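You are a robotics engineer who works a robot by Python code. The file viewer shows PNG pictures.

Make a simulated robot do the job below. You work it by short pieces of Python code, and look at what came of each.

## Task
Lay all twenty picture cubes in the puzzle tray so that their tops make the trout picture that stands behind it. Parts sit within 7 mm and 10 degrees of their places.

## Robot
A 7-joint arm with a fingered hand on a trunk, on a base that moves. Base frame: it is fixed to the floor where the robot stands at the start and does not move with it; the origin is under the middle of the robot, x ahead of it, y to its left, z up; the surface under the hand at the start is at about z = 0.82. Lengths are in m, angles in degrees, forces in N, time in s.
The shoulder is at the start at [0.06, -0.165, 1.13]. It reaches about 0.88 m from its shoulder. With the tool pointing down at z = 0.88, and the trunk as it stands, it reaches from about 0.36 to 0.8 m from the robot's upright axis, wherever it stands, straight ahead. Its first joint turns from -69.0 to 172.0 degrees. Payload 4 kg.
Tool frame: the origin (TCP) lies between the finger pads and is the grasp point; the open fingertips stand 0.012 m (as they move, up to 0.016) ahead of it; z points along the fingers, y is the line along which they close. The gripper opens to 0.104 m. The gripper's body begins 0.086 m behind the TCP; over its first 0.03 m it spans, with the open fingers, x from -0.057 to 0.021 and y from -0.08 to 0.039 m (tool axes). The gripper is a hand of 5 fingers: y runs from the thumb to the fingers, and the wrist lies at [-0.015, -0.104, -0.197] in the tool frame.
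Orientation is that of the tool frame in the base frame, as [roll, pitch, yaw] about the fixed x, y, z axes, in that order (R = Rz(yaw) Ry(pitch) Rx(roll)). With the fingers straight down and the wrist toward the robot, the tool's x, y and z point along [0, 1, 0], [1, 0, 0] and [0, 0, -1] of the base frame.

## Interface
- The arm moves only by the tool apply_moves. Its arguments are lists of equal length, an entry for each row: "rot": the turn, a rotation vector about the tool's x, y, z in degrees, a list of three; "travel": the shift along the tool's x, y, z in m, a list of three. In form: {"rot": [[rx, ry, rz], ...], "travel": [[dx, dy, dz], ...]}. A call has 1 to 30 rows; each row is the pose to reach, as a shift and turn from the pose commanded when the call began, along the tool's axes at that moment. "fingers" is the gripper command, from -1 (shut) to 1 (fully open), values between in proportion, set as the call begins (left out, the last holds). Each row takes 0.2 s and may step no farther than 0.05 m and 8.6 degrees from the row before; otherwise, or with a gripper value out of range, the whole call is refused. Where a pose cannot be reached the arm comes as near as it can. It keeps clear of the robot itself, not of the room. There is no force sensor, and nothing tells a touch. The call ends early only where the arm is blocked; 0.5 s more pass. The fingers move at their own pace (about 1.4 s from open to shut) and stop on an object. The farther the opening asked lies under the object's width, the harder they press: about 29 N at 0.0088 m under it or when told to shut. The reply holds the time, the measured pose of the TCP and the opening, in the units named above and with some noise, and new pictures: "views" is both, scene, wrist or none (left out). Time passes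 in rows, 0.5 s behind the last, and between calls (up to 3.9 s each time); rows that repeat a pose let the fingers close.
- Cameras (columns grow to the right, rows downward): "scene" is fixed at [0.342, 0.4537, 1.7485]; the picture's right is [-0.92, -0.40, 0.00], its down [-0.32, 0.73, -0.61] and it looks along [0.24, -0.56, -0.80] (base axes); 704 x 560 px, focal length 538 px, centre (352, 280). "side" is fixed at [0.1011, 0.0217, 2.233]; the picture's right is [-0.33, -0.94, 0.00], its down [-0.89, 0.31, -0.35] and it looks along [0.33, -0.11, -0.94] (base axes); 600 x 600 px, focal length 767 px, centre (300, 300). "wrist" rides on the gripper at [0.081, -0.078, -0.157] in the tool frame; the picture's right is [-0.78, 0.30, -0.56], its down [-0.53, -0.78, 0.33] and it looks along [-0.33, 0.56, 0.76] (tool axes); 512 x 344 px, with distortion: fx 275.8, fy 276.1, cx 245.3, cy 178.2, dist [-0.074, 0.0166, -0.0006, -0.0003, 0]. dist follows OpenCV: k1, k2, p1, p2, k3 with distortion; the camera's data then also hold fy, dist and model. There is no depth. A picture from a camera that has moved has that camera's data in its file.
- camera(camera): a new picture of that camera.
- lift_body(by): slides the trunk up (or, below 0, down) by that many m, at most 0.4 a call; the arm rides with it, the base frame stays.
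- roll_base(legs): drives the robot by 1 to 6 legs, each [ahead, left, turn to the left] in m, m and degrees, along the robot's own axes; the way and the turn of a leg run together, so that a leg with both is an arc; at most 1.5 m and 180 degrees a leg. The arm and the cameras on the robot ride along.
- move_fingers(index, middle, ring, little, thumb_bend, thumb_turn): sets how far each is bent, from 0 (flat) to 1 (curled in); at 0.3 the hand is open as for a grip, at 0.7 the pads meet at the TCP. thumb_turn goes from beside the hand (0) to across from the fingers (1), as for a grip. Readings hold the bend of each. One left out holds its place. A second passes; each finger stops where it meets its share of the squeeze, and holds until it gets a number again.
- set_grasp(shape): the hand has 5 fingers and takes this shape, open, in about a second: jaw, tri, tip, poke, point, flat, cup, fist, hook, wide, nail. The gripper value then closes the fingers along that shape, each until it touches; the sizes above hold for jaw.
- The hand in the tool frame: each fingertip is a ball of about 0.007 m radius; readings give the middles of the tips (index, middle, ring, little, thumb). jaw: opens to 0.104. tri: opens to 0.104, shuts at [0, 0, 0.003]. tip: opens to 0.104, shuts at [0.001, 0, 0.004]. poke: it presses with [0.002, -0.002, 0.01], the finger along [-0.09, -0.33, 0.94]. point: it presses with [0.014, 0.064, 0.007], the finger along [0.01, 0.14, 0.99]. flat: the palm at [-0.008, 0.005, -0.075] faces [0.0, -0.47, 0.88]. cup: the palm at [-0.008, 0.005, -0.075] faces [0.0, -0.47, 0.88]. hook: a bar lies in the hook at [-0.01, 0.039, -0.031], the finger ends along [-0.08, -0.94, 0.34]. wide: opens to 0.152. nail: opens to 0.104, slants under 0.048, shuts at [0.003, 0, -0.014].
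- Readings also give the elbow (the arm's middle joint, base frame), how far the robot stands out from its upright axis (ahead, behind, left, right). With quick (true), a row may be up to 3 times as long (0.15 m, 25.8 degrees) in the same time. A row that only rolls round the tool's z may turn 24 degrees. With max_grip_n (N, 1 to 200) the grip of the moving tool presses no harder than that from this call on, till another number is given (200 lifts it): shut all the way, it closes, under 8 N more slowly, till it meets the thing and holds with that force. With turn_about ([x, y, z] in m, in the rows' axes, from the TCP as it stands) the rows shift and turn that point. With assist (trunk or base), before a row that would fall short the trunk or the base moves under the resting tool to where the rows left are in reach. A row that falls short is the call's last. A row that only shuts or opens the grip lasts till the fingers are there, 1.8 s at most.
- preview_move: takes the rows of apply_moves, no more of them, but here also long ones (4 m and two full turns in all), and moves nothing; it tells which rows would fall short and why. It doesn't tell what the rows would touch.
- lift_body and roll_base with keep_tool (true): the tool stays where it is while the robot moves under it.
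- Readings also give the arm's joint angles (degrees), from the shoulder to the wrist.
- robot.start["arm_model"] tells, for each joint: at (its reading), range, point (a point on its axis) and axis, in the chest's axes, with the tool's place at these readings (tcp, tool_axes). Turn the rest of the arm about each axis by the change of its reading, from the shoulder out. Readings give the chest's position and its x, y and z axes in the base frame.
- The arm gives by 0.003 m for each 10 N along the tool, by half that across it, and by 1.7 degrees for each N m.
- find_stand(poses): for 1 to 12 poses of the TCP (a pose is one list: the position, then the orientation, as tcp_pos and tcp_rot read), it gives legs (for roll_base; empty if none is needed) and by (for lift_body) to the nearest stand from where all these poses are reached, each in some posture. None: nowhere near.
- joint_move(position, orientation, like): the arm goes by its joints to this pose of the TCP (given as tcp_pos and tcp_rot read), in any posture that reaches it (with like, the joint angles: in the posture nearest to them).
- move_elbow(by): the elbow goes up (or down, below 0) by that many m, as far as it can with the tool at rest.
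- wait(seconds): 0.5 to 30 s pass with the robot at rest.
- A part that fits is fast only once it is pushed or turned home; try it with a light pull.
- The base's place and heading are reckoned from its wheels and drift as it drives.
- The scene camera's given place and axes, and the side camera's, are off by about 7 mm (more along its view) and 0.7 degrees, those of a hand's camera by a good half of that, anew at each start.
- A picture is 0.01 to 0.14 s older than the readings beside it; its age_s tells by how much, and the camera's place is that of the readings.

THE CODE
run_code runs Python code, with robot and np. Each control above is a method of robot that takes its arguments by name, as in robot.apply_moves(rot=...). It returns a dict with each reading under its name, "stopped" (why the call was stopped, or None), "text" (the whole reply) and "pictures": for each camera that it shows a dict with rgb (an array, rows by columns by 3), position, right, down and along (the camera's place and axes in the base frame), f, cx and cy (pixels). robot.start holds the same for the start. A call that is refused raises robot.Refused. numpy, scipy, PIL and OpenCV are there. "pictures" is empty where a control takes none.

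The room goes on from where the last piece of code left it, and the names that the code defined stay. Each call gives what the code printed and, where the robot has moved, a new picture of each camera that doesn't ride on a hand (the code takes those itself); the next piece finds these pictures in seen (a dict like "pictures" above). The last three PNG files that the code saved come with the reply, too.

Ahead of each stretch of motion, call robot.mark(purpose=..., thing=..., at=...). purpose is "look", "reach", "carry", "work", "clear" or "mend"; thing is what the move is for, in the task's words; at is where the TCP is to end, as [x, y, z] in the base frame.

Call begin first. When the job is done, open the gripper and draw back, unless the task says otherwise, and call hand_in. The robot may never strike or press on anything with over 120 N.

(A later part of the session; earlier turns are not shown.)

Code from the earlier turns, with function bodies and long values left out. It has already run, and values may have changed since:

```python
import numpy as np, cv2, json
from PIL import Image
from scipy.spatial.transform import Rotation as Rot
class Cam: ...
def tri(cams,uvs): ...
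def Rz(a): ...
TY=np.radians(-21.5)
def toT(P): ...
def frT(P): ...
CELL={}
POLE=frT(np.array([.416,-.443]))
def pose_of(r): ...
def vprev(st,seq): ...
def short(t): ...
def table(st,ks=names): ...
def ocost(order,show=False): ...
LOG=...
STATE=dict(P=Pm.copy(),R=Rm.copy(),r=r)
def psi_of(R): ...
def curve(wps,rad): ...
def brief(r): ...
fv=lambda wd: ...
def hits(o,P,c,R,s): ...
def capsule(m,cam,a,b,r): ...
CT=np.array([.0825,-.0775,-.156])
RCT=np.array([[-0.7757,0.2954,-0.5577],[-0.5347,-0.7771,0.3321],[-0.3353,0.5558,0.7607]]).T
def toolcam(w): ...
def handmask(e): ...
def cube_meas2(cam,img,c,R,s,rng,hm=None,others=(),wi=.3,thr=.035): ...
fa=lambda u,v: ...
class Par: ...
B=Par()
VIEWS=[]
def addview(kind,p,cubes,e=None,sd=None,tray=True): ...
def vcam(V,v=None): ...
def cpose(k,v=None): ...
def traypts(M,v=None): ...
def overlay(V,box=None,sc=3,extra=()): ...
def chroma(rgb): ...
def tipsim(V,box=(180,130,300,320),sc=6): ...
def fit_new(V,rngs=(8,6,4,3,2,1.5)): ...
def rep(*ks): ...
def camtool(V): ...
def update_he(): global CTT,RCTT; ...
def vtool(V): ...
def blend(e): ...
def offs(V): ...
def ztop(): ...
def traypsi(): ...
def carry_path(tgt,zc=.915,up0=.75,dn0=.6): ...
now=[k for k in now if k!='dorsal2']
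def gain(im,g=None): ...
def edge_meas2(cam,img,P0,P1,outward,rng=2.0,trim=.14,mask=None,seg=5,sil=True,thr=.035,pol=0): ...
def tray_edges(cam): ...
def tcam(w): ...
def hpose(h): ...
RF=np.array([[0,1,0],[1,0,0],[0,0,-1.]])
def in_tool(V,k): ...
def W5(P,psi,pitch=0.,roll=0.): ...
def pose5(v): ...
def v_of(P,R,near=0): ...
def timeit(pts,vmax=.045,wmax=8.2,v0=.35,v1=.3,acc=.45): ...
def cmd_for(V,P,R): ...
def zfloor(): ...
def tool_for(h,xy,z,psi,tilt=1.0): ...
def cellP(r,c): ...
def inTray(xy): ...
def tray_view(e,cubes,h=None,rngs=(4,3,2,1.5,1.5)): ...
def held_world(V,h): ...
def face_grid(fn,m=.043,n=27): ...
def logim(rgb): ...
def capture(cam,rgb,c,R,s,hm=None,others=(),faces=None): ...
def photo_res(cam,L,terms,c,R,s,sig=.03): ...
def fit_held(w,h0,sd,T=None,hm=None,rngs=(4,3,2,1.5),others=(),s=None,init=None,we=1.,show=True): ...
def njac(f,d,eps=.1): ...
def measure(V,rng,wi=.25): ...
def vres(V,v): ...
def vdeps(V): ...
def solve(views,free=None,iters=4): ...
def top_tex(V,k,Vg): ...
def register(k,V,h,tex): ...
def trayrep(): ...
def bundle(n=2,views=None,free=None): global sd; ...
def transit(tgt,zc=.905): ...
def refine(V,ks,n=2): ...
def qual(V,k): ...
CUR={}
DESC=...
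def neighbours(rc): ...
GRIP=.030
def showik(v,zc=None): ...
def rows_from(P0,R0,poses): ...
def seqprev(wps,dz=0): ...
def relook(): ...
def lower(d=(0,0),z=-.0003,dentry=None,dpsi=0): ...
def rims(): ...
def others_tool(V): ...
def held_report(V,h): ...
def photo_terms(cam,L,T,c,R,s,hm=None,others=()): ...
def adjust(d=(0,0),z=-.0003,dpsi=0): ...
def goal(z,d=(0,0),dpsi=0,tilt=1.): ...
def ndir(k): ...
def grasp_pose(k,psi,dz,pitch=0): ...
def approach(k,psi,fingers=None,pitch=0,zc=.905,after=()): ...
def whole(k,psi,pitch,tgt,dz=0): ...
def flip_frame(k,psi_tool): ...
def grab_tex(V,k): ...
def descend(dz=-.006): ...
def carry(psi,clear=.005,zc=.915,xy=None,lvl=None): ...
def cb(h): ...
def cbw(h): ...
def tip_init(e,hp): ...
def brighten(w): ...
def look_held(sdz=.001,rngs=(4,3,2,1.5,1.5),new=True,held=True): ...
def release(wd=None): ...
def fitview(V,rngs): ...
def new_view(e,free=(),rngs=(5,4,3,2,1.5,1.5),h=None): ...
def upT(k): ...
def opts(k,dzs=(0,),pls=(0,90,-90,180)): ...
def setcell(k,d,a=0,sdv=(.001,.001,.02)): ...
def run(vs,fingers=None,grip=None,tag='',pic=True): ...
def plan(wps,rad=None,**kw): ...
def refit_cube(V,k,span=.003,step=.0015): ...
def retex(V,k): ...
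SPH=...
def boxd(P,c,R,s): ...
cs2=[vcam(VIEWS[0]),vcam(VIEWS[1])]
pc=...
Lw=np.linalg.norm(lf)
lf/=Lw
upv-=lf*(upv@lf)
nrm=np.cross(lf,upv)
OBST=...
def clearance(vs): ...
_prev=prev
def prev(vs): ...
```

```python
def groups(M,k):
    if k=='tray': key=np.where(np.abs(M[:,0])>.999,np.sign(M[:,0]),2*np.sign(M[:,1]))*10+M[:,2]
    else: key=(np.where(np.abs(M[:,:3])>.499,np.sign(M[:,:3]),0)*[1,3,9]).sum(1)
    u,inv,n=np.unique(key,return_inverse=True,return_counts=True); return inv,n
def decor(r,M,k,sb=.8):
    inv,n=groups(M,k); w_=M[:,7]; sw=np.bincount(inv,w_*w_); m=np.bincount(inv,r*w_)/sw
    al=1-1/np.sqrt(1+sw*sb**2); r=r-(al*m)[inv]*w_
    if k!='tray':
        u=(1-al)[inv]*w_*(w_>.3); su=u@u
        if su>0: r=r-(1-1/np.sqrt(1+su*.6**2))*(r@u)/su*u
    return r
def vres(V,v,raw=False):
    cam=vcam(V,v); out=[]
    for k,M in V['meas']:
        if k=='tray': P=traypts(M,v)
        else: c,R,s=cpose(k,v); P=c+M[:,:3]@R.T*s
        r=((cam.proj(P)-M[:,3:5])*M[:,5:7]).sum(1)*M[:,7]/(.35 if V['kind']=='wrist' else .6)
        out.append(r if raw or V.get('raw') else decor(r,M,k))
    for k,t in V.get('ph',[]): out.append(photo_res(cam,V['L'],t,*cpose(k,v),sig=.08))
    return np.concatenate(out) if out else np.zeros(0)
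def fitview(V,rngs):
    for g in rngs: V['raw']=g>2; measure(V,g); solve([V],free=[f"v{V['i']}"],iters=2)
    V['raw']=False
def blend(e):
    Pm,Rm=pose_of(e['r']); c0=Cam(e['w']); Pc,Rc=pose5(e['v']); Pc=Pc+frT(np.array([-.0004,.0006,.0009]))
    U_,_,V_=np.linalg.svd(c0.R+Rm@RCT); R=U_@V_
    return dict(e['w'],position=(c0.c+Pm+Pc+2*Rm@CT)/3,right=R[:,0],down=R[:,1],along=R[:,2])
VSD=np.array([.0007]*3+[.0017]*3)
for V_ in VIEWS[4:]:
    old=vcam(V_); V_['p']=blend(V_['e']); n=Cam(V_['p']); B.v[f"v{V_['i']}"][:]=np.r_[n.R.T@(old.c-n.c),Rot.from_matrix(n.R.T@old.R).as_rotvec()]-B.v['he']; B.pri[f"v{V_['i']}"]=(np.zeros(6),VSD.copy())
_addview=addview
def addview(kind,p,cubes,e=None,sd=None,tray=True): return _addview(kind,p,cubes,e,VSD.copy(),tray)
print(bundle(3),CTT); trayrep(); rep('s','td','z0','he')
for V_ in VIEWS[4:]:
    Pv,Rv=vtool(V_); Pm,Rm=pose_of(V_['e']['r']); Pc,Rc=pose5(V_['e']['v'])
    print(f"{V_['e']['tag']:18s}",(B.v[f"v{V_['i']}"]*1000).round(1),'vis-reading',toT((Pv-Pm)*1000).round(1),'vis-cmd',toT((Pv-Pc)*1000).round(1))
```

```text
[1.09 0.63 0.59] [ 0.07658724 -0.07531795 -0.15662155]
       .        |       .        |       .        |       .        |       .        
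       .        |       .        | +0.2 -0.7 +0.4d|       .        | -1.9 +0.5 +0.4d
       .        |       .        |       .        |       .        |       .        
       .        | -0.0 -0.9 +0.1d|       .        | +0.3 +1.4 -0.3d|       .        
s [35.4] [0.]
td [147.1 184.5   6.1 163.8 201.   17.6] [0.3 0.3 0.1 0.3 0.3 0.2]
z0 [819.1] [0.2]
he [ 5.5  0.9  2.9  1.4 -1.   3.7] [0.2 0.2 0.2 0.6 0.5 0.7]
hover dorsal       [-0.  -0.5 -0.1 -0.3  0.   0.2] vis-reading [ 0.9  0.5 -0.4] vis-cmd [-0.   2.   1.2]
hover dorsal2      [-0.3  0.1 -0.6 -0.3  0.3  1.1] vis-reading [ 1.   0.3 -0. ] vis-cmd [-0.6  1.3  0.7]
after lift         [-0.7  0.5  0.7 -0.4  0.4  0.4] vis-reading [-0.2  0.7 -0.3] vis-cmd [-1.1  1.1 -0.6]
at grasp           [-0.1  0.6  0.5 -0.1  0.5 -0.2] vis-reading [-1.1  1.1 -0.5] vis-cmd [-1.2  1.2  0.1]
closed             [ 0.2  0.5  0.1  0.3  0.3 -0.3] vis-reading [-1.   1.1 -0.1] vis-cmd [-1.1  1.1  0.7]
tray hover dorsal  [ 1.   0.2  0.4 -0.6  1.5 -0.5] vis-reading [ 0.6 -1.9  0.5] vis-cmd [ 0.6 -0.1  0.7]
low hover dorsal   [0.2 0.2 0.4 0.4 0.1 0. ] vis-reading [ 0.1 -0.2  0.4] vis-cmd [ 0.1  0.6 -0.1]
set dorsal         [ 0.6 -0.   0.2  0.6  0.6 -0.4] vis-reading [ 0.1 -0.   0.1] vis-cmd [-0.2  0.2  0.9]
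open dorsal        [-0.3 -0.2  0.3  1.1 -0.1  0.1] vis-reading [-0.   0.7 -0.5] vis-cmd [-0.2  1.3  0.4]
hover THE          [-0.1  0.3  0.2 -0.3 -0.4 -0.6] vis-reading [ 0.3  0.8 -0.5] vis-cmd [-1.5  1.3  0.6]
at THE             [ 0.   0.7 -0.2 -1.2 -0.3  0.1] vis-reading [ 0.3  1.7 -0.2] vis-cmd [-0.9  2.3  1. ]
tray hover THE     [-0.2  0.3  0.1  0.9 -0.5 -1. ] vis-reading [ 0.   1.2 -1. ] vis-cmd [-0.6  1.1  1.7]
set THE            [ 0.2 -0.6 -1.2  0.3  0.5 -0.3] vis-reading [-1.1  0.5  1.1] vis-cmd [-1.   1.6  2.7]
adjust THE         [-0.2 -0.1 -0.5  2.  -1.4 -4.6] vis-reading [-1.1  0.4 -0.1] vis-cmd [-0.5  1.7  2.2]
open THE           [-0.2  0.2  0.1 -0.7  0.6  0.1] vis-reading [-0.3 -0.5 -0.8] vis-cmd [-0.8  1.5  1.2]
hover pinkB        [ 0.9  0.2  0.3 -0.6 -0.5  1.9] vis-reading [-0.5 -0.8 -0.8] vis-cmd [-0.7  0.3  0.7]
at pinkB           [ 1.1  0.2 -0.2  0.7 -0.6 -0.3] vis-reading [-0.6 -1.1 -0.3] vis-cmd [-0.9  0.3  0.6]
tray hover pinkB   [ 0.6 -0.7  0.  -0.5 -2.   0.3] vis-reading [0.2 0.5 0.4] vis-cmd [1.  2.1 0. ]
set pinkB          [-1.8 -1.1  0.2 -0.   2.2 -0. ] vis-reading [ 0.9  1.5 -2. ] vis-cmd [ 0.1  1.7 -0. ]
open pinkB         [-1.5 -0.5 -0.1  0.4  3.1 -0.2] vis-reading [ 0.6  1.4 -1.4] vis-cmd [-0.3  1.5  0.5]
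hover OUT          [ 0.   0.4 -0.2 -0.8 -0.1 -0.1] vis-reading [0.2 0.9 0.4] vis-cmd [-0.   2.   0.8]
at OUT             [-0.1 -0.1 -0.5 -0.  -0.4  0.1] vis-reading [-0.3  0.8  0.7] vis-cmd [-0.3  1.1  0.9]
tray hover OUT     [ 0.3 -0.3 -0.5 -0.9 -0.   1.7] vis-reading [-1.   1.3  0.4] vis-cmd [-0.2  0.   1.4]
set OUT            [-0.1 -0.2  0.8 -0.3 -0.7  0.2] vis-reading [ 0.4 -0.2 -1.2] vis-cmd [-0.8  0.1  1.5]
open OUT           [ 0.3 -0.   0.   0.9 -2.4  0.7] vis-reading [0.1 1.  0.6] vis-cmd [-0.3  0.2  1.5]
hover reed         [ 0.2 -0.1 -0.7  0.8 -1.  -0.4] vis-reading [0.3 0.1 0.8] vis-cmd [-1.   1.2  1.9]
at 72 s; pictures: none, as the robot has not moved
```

```python
def tip_init(e,hp):
    ft=np.array(e['r']['fingertips']); h=hp.copy(); h[1]=((ft[0,1]+ft[1,1])/2+ft[4,1])/2-.0002; return h
def look_held(sdz=.0006,rngs=(4,3,2,1.5,1.5),new=True,held=True):
    e=LOG[-1]; sd_=np.array([.0015,.0005 if held else .0015,sdz,.014,.014,.03])
    if held:
        CUR['hp']=tip_init(e,CUR['hp'])
        if CUR.get('V') is None: CUR['h'][1]=CUR['hp'][1]
    V=new_view(e,h=CUR['h'],rngs=rngs) if new else CUR['V']; Pv,Rv=vtool(V)
    h,im=fit_held(brighten(e['w']),CUR['hp'],sd_,CUR['TX'],others=others_tool(V),we=.4,init=CUR['h'],rngs=(2.5,2,1.5,1.5)); CUR['h']=h; CUR['V']=V; c,R=hpose(h); V['extra']=[(Pv+Rv@c,Rv@R,.036)]
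    ft=np.array(e['r']['fingertips'])[[0,1,4]]*1000; print('  tips',ft.round(1).tolist(),'mid',round(((ft[0,1]+ft[1,1])/2+ft[2,1])/2,2)); held_report(V,h)
    im=overlay(V,(70,110,340,344),4,extra=[(Pv+Rv@c,Rv@R@RF,B.v['s'][0])]); Image.fromarray(gain(im,215/np.percentile(e['w']['rgb'][110:344,70:300],99))).save('a.png'); return V
def local_bundle(n=2):
    """refit the laid cubes and the tray views"""
    vs_=[U for U in VIEWS if U['kind']=='wrist' and any(k.endswith('@') for k,_ in U['meas']+U.get('ph',[]))]
    free=[f"v{U['i']}" for U in vs_]+['c:'+k for k in now if k.endswith('@')]+['tray']
    vs_=[U for U in VIEWS if U['kind']=='wrist' and (any(k.endswith('@') or k=='tray' for k,_ in U['meas']+U.get('ph',[])))]
    for i in range(n): solve(vs_,free,iters=2); measure(VIEWS[-1],1.5)
    trayrep()
descend(); V=carry(0); local_bundle(); look_held(new=False);
```

```text
t 73.4 T[ 0.8613 -0.0013  0.8474] err mm [-0.4  0.6  0.8] deg [ 0.2  -0.1   0.15] w 0.0564 q [34.2, 10.7, 4.6, 60.6, -30.8, -92.1, 83.4] elb [0.5  0.03 1.04] zc 1.3001 
Traceback (most recent call last):
  File "code45", line 17, in descend
    run(plan([mid,g],[(.5,.5)],vmax=.022),tag='at '+k); Vg=new_view(LOG[-1],rngs=(3,2,1.5)); refine(Vg,[k],1); CUR['Vg']=Vg
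                                                           ~~~~~~~~^^^^^^^^^^^^^^^^^^^^^^^^
  File "code51", line 4, in new_view
    last=VIEWS[-1]; V=addview('wrist',blend(e),now,e,sd=[.0009]*3+[.0017]*3); e['V']=V; key=f"v{V['i']}"; inits=[np.zeros(6)]
                      ~~~~~~~^^^^^^^^^^^^^^^^^^^^^^^^^^^^^^^^^^^^^^^^^^^^^^^
  File "code60", line 33, in addview
    def addview(kind,p,cubes,e=None,sd=None,tray=True): return _addview(kind,p,cubes,e,VSD.copy(),tray)
                                                               ~~~~~~~~^^^^^^^^^^^^^^^^^^^^^^^^^^^^^^^^
  File "code21", line 17, in addview
    if kind=='wrist': B.add(f'v{i}',np.zeros(6),sd=sd or [.0008]*3+[.002]*3)
                                                   ^^^^^^^^^^^^^^^^^^^^^^^^
ValueError: The truth value of an array with more than one element is ambiguous. Use a.any() or a.all()
at 73 s; pictures: scene, side
```

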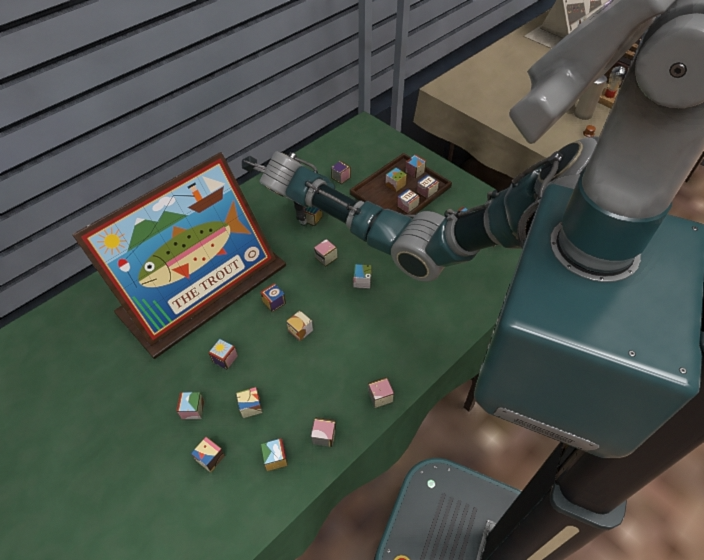

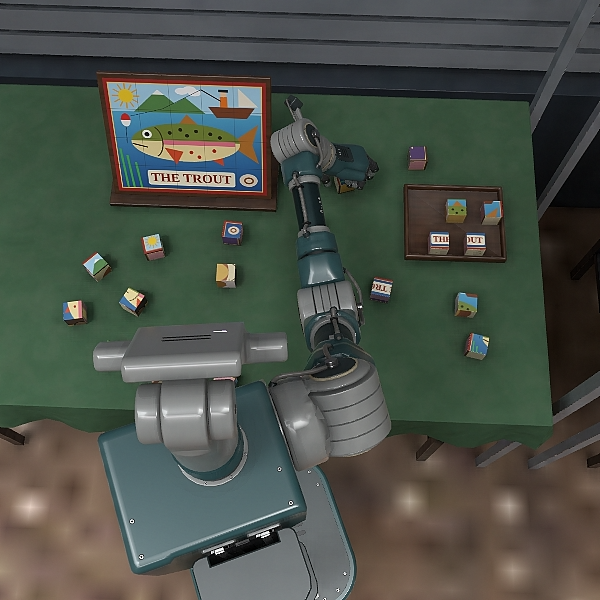

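```python
VIEWS.pop()
def addview(kind,p,cubes,e=None,sd=None,tray=True): return _addview(kind,p,cubes,e,list(VSD),tray)
def at_grasp():
    k=CUR['k']; V=CUR['Vh']; pt=CUR.get('pitch',0); Vg=new_view(LOG[-1],rngs=(3,2,1.5)); refine(Vg,[k],1); CUR['Vg']=Vg
    CUR['h0'],CUR['TX']=grab_tex(Vg,k); CUR['top']=None if pt else top_tex(V,k,Vg); print('in tool',(CUR['h0'][:3]*1000).round(1),np.degrees(CUR['h0'][3:]).round(1),qual(Vg,k),{a:len(b[0]) for a,b in CUR['TX'].items()})
    if qual(Vg,k)[0]<18 or qual(Vg,k)[1]>.6 or np.abs(CUR['h0'][:2]).max()>.004:
        Image.fromarray(gain(overlay(Vg,sc=2))).save('a.png'); raise RuntimeError('cube not where expected')
def descend(dz=-.006):
    k=CUR['k']; V=CUR['Vh']; pt=CUR.get('pitch',0); g=cmd_for(V,*pose5(grasp_pose(k,STATE['v'][3],dz,pt)))
    if not pt: g[4:]=0
    mid=g.copy(); mid[2]+=.02
    run(plan([mid,g],[(.5,.5)],vmax=.022),tag='at '+k); at_grasp()
at_grasp(); V=carry(0); local_bundle(); look_held(new=False);
```

```text
in tool [-0.2  0.3 11.6] [-0.2  0.  -1. ] (51, 0.25) {'+z': 613, '+y': 545, '-x': 467}
clearance {'picture': 0.021, 'foot': 0.101, 'pole': 0.251, 'cubes': 0.034}
12 rows every row is in reach
t 76.9 T[ 0.7209 -0.1514  0.8974] err mm [-0.9 -0.3  2.5] deg [-0.2  -0.1   0.26] w 0.0348 q [-16.5, 33.6, 29.8, 107.3, 32.6, -67.8, 9.0] elb [ 0.3  -0.19  1.03] zc 1.3007 
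held mm [-0.15  0.7  11.74] deg [ 0.48 -0.44 -0.72] bottom [-0.29  0.55 29.46] sd [0.17 0.14 0.24] [0.24 0.19 0.12] n 48 res 0.12 0.37
  tips [[9.0, 24.1, 4.2], [-9.1, 24.1, 3.7], [0.2, -24.6, 3.2]] mid -0.25
  -> bottom off cell [-1.6   0.19] height 42.4 yaw -0.57 lean [0.2 0.5] view [ 0.2  0.4 -0.4  0.4  1.   0.9]
       .        |       .        |       .        |       .        |       .        
       .        |       .        | +0.2 -0.7 +0.4d|       .        | -1.9 +0.6 +0.4d
       .        |       .        |       .        |       .        |       .        
       .        | -0.0 -0.9 +0.1d|       .        | +0.3 +1.4 -0.3d|       .        
held mm [-0.16  0.71 11.75] deg [ 0.47 -0.44 -0.73] bottom [-0.29  0.57 29.47] sd [0.16 0.14 0.24] [0.24 0.19 0.12] n 48 res 0.12 0.37
  tips [[9.0, 24.1, 4.2], [-9.1, 24.1, 3.7], [0.2, -24.6, 3.2]] mid -0.25
  -> bottom off cell [-1.59  0.22] height 42.4 yaw -0.57 lean [0.2 0.5] view [ 0.2  0.4 -0.4  0.4  1.   0.9]
at 77 s; pictures: scene, side, a.png
```

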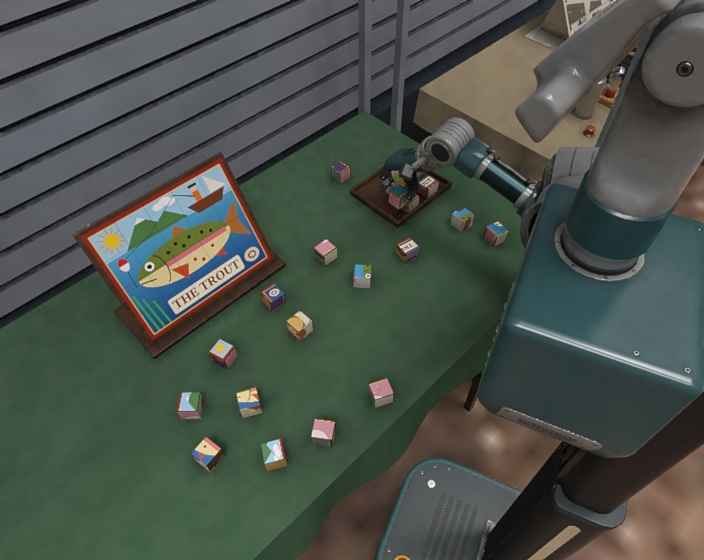

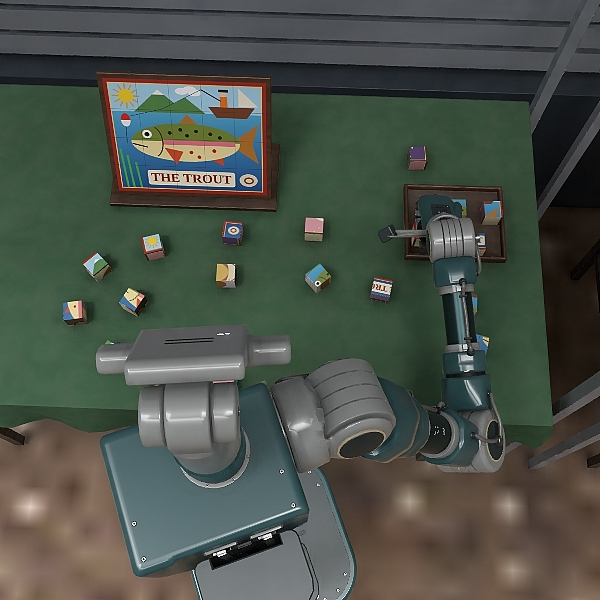

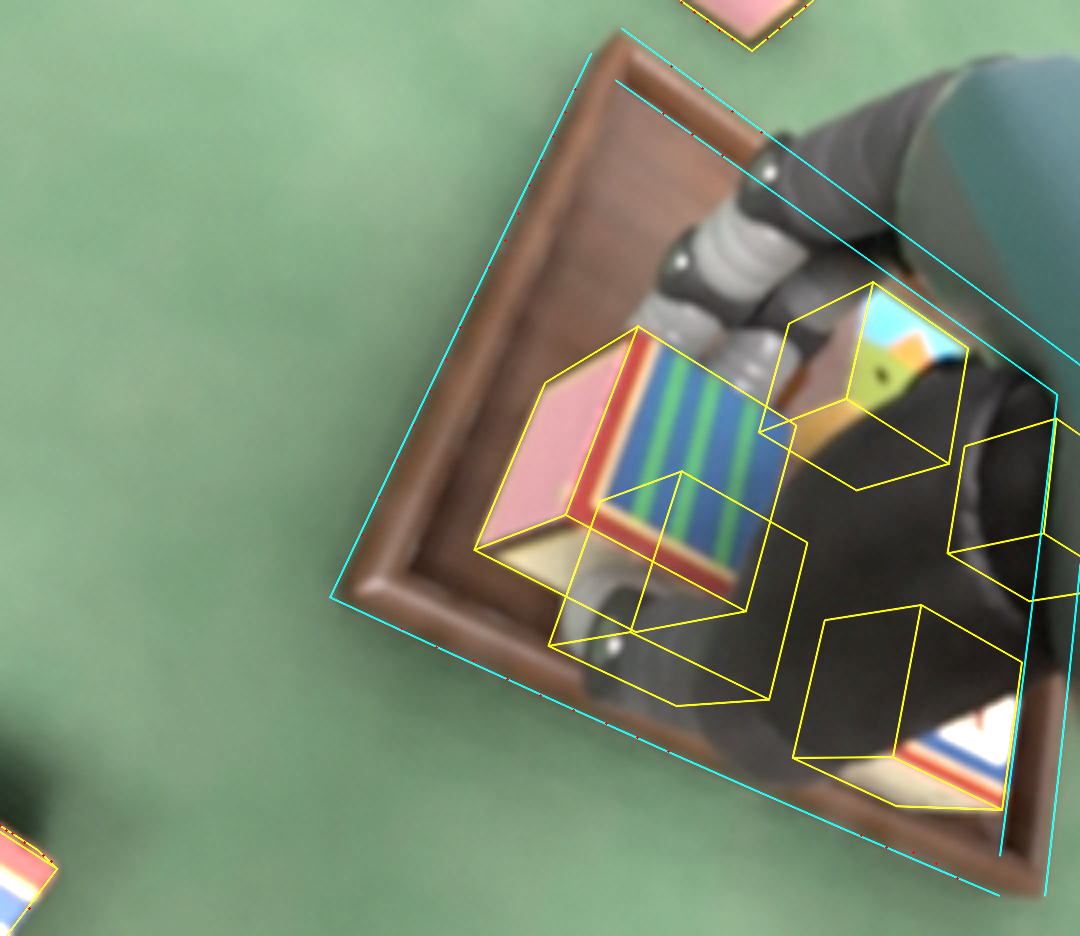

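```python
def lower2(way,step=.009,tag='set',look=True):
    """way: (height mm, da, db[, lean_a, lean_b]) of the cube's bottom middle"""
    def G(w):
        w=list(w)+[0]*(5-len(w)); rc=CELL[CUR['k'].rstrip('0123456789')]; Rt=Rz(B.v['tray'][2]); xy=cellP(*rc)+Rt[:2,:2]@np.array(w[1:3])/1000
        P,R=tool_for(CUR['h'],xy,zfloor()+w[0]/1000,CUR['psi']+traypsi()); b=np.r_[xy,zfloor()+w[0]/1000]
        dR=Rot.from_rotvec(Rt@np.radians([-w[4],w[3],0])).as_matrix()
        return cmd_for(CUR['V'],b+dR@(P-b),dR@R)
    vs=[]; last=STATE['v']
    for i,w in enumerate(way):
        g=G(w); n=max(1,int(np.ceil(max(abs(g[2]-last[2])/step,np.linalg.norm(g[:2]-last[:2])/.004,np.abs(g[3:]-last[3:]).max()/4)))); vs+=[last+(g-last)*j/n for j in range(1,n+1)]; last=g
    run(vs,tag=tag+' '+CUR['k']); return look_held(sdz=.001,rngs=(3,2,1.5)) if look else None
V=lower2([(39,.8,.8),(32,.8,.8),(14,.8,-.2),(8,.8,-.2),(2,-.1,.5),(-.8,-.2,.6)])
```

```text
t 79.0 T[ 0.7228 -0.1518  0.8537] err mm [-0.2 -0.8  2. ] deg [-0.28 -0.07  0.23] w 0.035 q [-16.3, 31.3, 27.4, 101.6, 31.8, -60.9, 6.1] elb [ 0.3  -0.18  1.02] zc 1.3008 
held mm [-0.59  0.39 10.98] deg [ 0.97 -0.68 -0.47] bottom [-0.8   0.09 28.7 ] sd [0.21 0.16 0.29] [0.29 0.25 0.14] n 30 res 0.15 0.41
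  tips [[7.1, 23.8, 4.6], [-9.1, 24.1, 3.7], [0.0, -23.1, 2.8]] mid 0.43
  -> bottom off cell [-0.7   0.66] height -0.3 yaw -0.15 lean [0.4 0.3] view [-0.2 -0.3 -0.7  0.4  0.2  0.7]
at 79 s; pictures: scene, side, a.png
```

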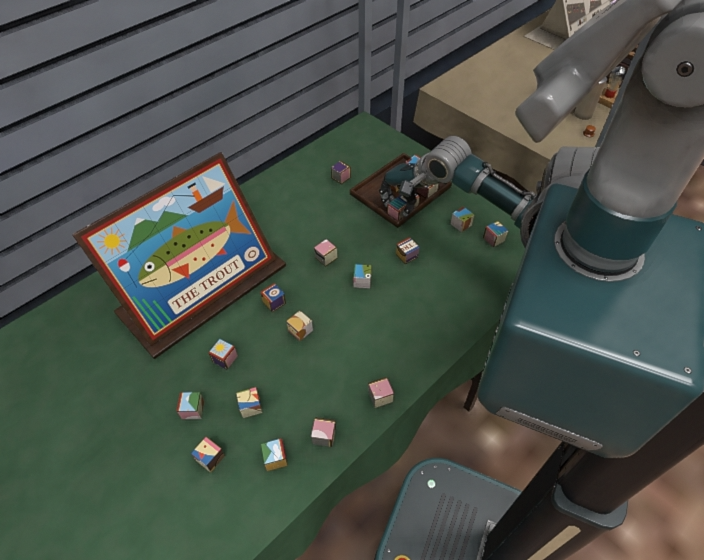

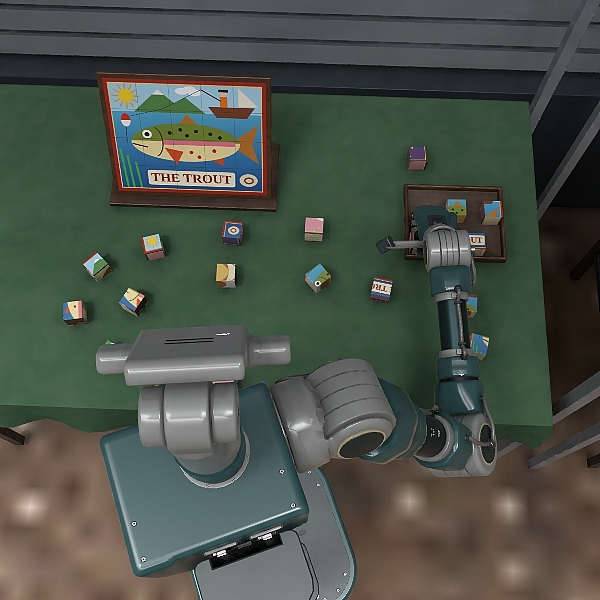

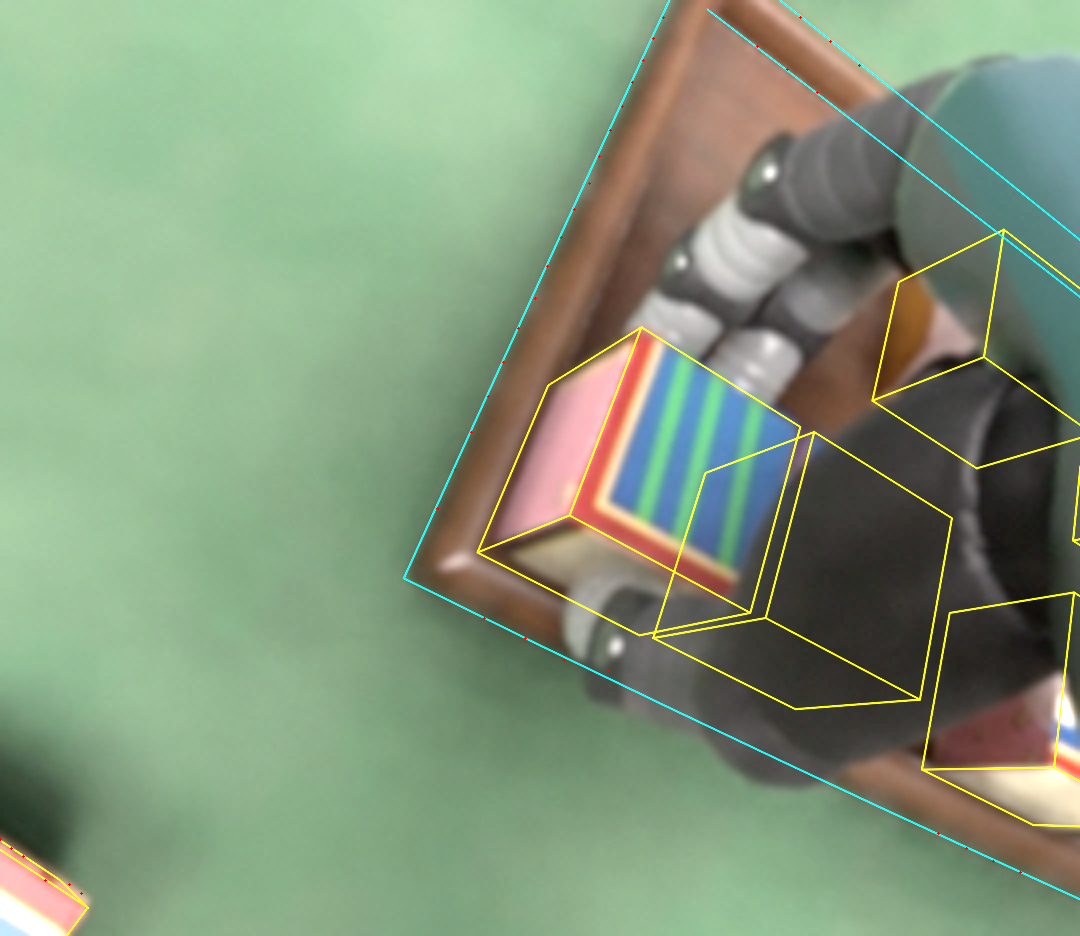

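```python
V=release(); local_bundle(1)
showik(W5([*cellP(3,2),.854],180)); print(); showik(W5([*cellP(3,2),.89],180,-10)); print(); showik(W5([*cellP(3,2),.854],180),1.27)
```

```text
t 80.7 T[ 0.7225 -0.1506  0.8525] err mm [-0.6  0.4  0.8] deg [-0.18 -0.17  0.12] w 0.0561 q [-16.3, 31.3, 27.3, 101.5, 31.8, -60.9, 6.0] elb [ 0.3  -0.18  1.02] zc 1.3007 
held mm [-1.28  0.96 10.79] deg [ 0.67 -0.84 -0.76] bottom [-1.54  0.76 28.51] sd [0.23 0.18 0.31] [0.29 0.27 0.14] n 30 res 0.12 0.37
  tips [[9.5, 35.5, 3.6], [-9.7, 36.6, 4.3], [-0.7, -36.3, 2.6]] mid -0.12
  -> bottom off cell [ 0.16 -0.05] height -1.0 yaw 0.18 lean [0.3 0.5] view [-0.1  0.2 -0.   0.3  0.2  0.8]
       .        |       .        |       .        |       .        |       .        
       .        |       .        | +0.2 -0.7 +0.4d|       .        | -1.9 +0.6 +0.4d
       .        |       .        |       .        |       .        |       .        
 -0.2 +0.9 +0.2d| -0.0 -0.9 +0.1d|       .        | +0.3 +1.4 -0.3d|       .        
       .        |       .        |       .        |       .        |       .        
       .        |       .        | +0.2 -0.7 +0.4d|       .        | -1.9 +0.6 +0.5d
       .        |       .        |       .        |       .        |       .        
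 -0.1 +0.9 +0.2d| -0.0 -0.9 +0.1d|       .        | +0.3 +1.4 -0.3d|       .        
-20 [  44   27   49   38  -38 -117  147] [ 0.55 -0.06  1.1 ] -2.0
0 [  39   31   33   38  -16 -120  153] [ 0.53 -0.09  1.09] -5.0
20 [  36   37   15   38    7 -121  161] [ 0.52 -0.12  1.1 ] -6.0
40 [  35   43   -3   38   29 -119  168] [ 0.52 -0.14  1.11] -4.0
60 [  37   50  -23   38   51 -114  174] [ 0.52 -0.16  1.13] -2.0
80 [  43   55  -47   38   71 -108  178] [ 0.53 -0.18  1.16] -6.0
100 [  53   58  -74   38   90 -102  179] [ 0.54 -0.18  1.19] -7.0
120 [  65   58 -103   38  109  -95  178] [ 0.55 -0.18  1.21] -6.0

-20 [  46   31   50   38  -33 -124  140] [ 0.55 -0.08  1.11] -9.0
0 [  41   35   34   38  -10 -127  147] [ 0.54 -0.11  1.11] -12.0
20 [  38   41   17   38   14 -126  156] [ 0.53 -0.13  1.11] -11.0
40 [  36   47   -2   38   37 -124  163] [ 0.52 -0.16  1.13] -9.0
60 [  38   53  -22   38   58 -119  168] [ 0.52 -0.18  1.15] -4.0
80 [  45   58  -46   38   78 -113  171] [ 0.52 -0.19  1.18] 1.0
100 [  56   62  -75   38   97 -106  171] [ 0.53 -0.2   1.21] 1.0
120 [  69   62 -105   38  116  -99  169] [ 0.55 -0.19  1.23] 3.0

-20 [  44   26   49   45  -40 -122  143] [ 0.55 -0.05  1.06] -7.0
0 [  38   31   33   45  -17 -126  151] [ 0.53 -0.09  1.06] -11.0
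20 [  35   38   17   45    7 -127  161] [ 0.52 -0.12  1.06] -12.0
40 [  33   45   -1   45   31 -124  170] [ 0.51 -0.15  1.08] -9.0
60 [  36   52  -21   45   53 -119  177] [ 0.51 -0.18  1.11] -5.0
80 [  43   58  -46   45   73 -112 -179] [ 0.52 -0.2   1.14] -7.0
100 [  56   62  -76   45   92 -104 -178] [ 0.53 -0.2   1.17] -6.0
120 [  71   62 -108   45  110  -97 -180] [ 0.55 -0.19  1.21] -8.0
at 81 s; pictures: scene, side, a.png
```

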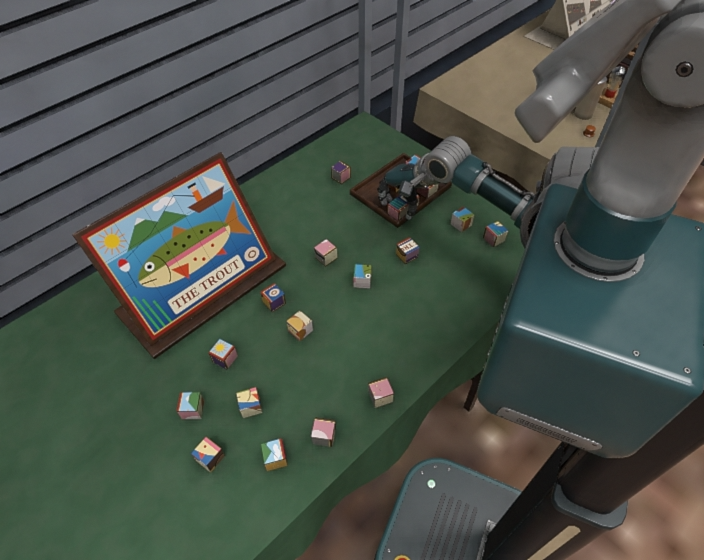

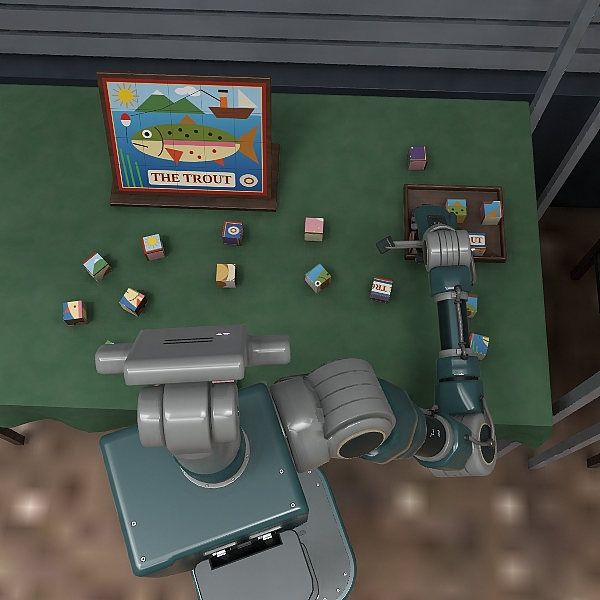

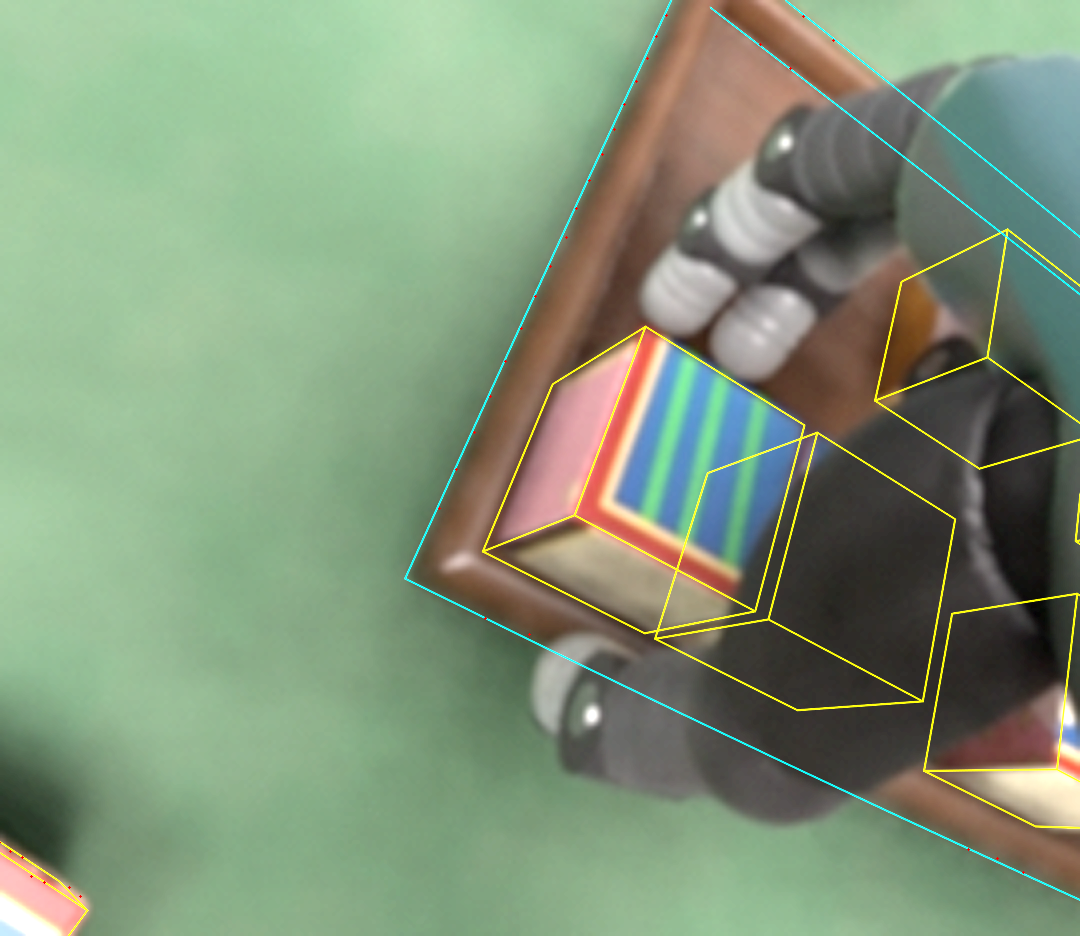

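```python
def carry(psi,clear=.005,zc=.915,xy=None,lvl=None,d=(0,0),lean=(0,0),z0=None,grip=None):
    k=CUR['k']; nm=k.rstrip('0123456789'); rc=CELL[nm]; CUR['psi']=psi; h=CUR['h0'].copy(); h[1]=.0003
    if not CUR.get('pitch'): h[3:]=[0,0,np.radians(-.7)]
    if lvl is None: lvl=B.v['s'][0] if neighbours(rc) else .012
    CUR['lvl']=lvl; Rt=Rz(B.v['tray'][2]); xy=cellP(*rc)+Rt[:2,:2]@np.array(d)/1000 if xy is None else xy
    z0=zfloor() if z0 is None else z0; b=np.r_[xy,z0+lvl+clear+.0177*np.sin(np.radians(np.abs(lean).sum()))]
    P,R=tool_for(h,b[:2],b[2],psi+traypsi()); dR=Rot.from_rotvec(Rt@np.radians([-lean[1],lean[0],0])).as_matrix()
    tgt=v_of(b+dR@(P-b)-frT(np.array([-.0005,.0008,.0012])),dR@R,psi); low=v_of(P-[0,0,b[2]-z0],R,psi)
    robot.mark(purpose='carry',thing='picture cube '+DESC[nm],at=[round(float(x),4) for x in low[:3]])
    vs=carry_path(tgt,max(zc,tgt[2]+.014)); pv=prev(vs+[low]); print(len(vs),'rows',pv[:200])
    if not pv.startswith('every'): raise RuntimeError('preview')
    r=run([STATE['v'].copy()]+vs,fingers=fv(grip or GRIP),tag='tray hover '+k); now.remove(k)
    if not .028<r['gripper_width']<.038: raise RuntimeError('grip width')
    CUR['h']=h; CUR['hp']=h.copy(); CUR['V']=None; return look_held()
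GY=.0004
V=approach('TR',170)
```

```text
clearance {'picture': 0.222, 'foot': 0.227, 'pole': 0.221, 'cubes': 0.034}
TR 23 rows every row is in reach
t 85.8 T[ 0.6227 -0.0744  0.8868] err mm [-1.   2.1  0.3] deg [0.1  0.   0.05] w 0.0561 q [18.5, 64.7, -32.6, 89.8, 92.3, -104.3, -132.6] elb [ 0.46 -0.24  1.16] zc 1.2993 
cube moved by [0. 0. 0.] quality (53, 0.39) view [-0.   0.  -0.4 -0.2 -0.7 -1.1]
at 86 s; pictures: scene, side, a.png
```

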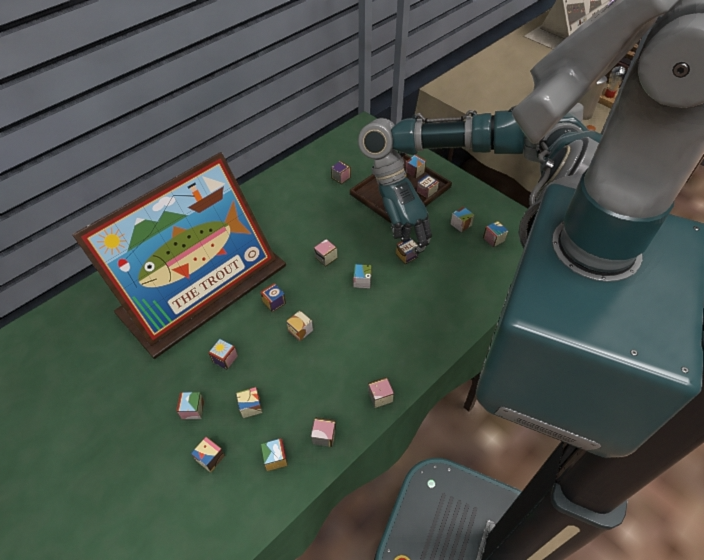

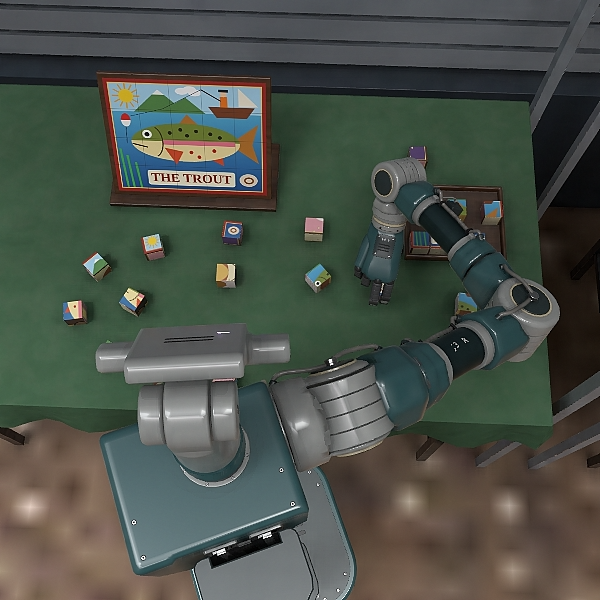

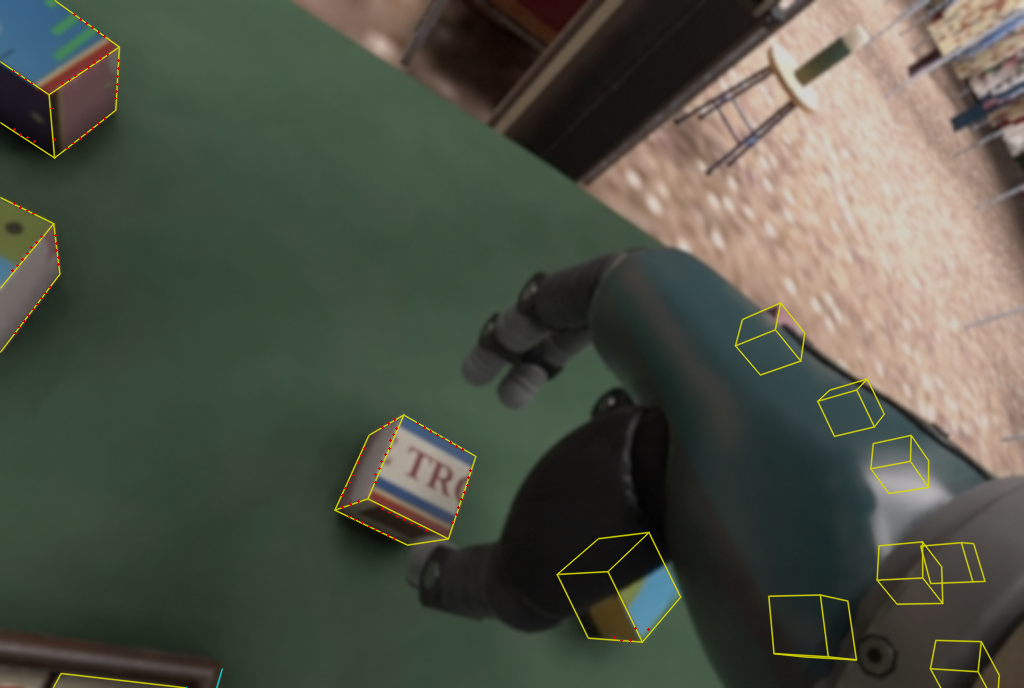

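```python
descend(); V=carry(0,d=(.8,-1.3),lean=(0,10)); local_bundle(); look_held(new=False);
```

```text
t 86.7 T[ 0.6252 -0.0771  0.847 ] err mm [ 0.4  0.9 -0.4] deg [0.1  0.   0.25] w 0.0561 q [18.0, 61.2, -34.5, 84.4, 88.6, -101.8, -136.2] elb [ 0.46 -0.23  1.14] zc 1.2993 
in tool [-0.2  0.7 11.3] [ 0.  -0.  -1.3] (53, 0.52) {'+z': 616, '+y': 544, '-x': 502}
clearance {'picture': 0.23, 'foot': 0.234, 'pole': 0.186, 'cubes': 0.034}
23 rows every row is in reach
t 92.6 T[ 0.7221 -0.2223  0.8975] err mm [-2.2 -0.6  1.5] deg [ 0.11 -0.   -0.06] w 0.0328 q [-49.6, 124.2, -25.4, 103.1, 164.0, 27.3, -26.8] elb [ 0.53 -0.2   1.41] zc 1.2999 
held mm [-1.12  0.69 12.15] deg [ 0.58 -0.07 -1.3 ] bottom [-1.14  0.51 29.87] sd [0.12 0.12 0.18] [0.14 0.19 0.1 ] n 42 res 0.36 0.57
  tips [[8.5, 24.4, 4.4], [-9.2, 23.7, 4.2], [-0.5, -23.6, 3.0]] mid 0.23
  -> bottom off cell [ 0.98 -1.85] height 43.2 yaw 0.41 lean [0.7 9.9] view [ 0.  -1.   0.   0.3 -1.6  3.8]
       .        |       .        |       .        |       .        |       .        
       .        |       .        | +0.2 -0.7 +0.4d|       .        | -1.9 +0.6 +0.4d
       .        |       .        |       .        |       .        |       .        
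 -0.4 +1.0 +0.2d| +0.0 -0.9 +0.1d|       .        | +0.4 +1.4 -0.3d|       .        
held mm [-1.11  0.68 12.15] deg [ 0.57 -0.07 -1.31] bottom [-1.14  0.51 29.87] sd [0.12 0.12 0.18] [0.14 0.19 0.1 ] n 42 res 0.36 0.57
  tips [[8.5, 24.4, 4.4], [-9.2, 23.7, 4.2], [-0.5, -23.6, 3.0]] mid 0.23
  -> bottom off cell [ 0.94 -1.74] height 43.5 yaw 0.49 lean [ 0.7 10. ] view [-0.2 -1.1 -0.3  0.4 -0.7  1.6]
at 93 s; pictures: scene, side, a.png
```

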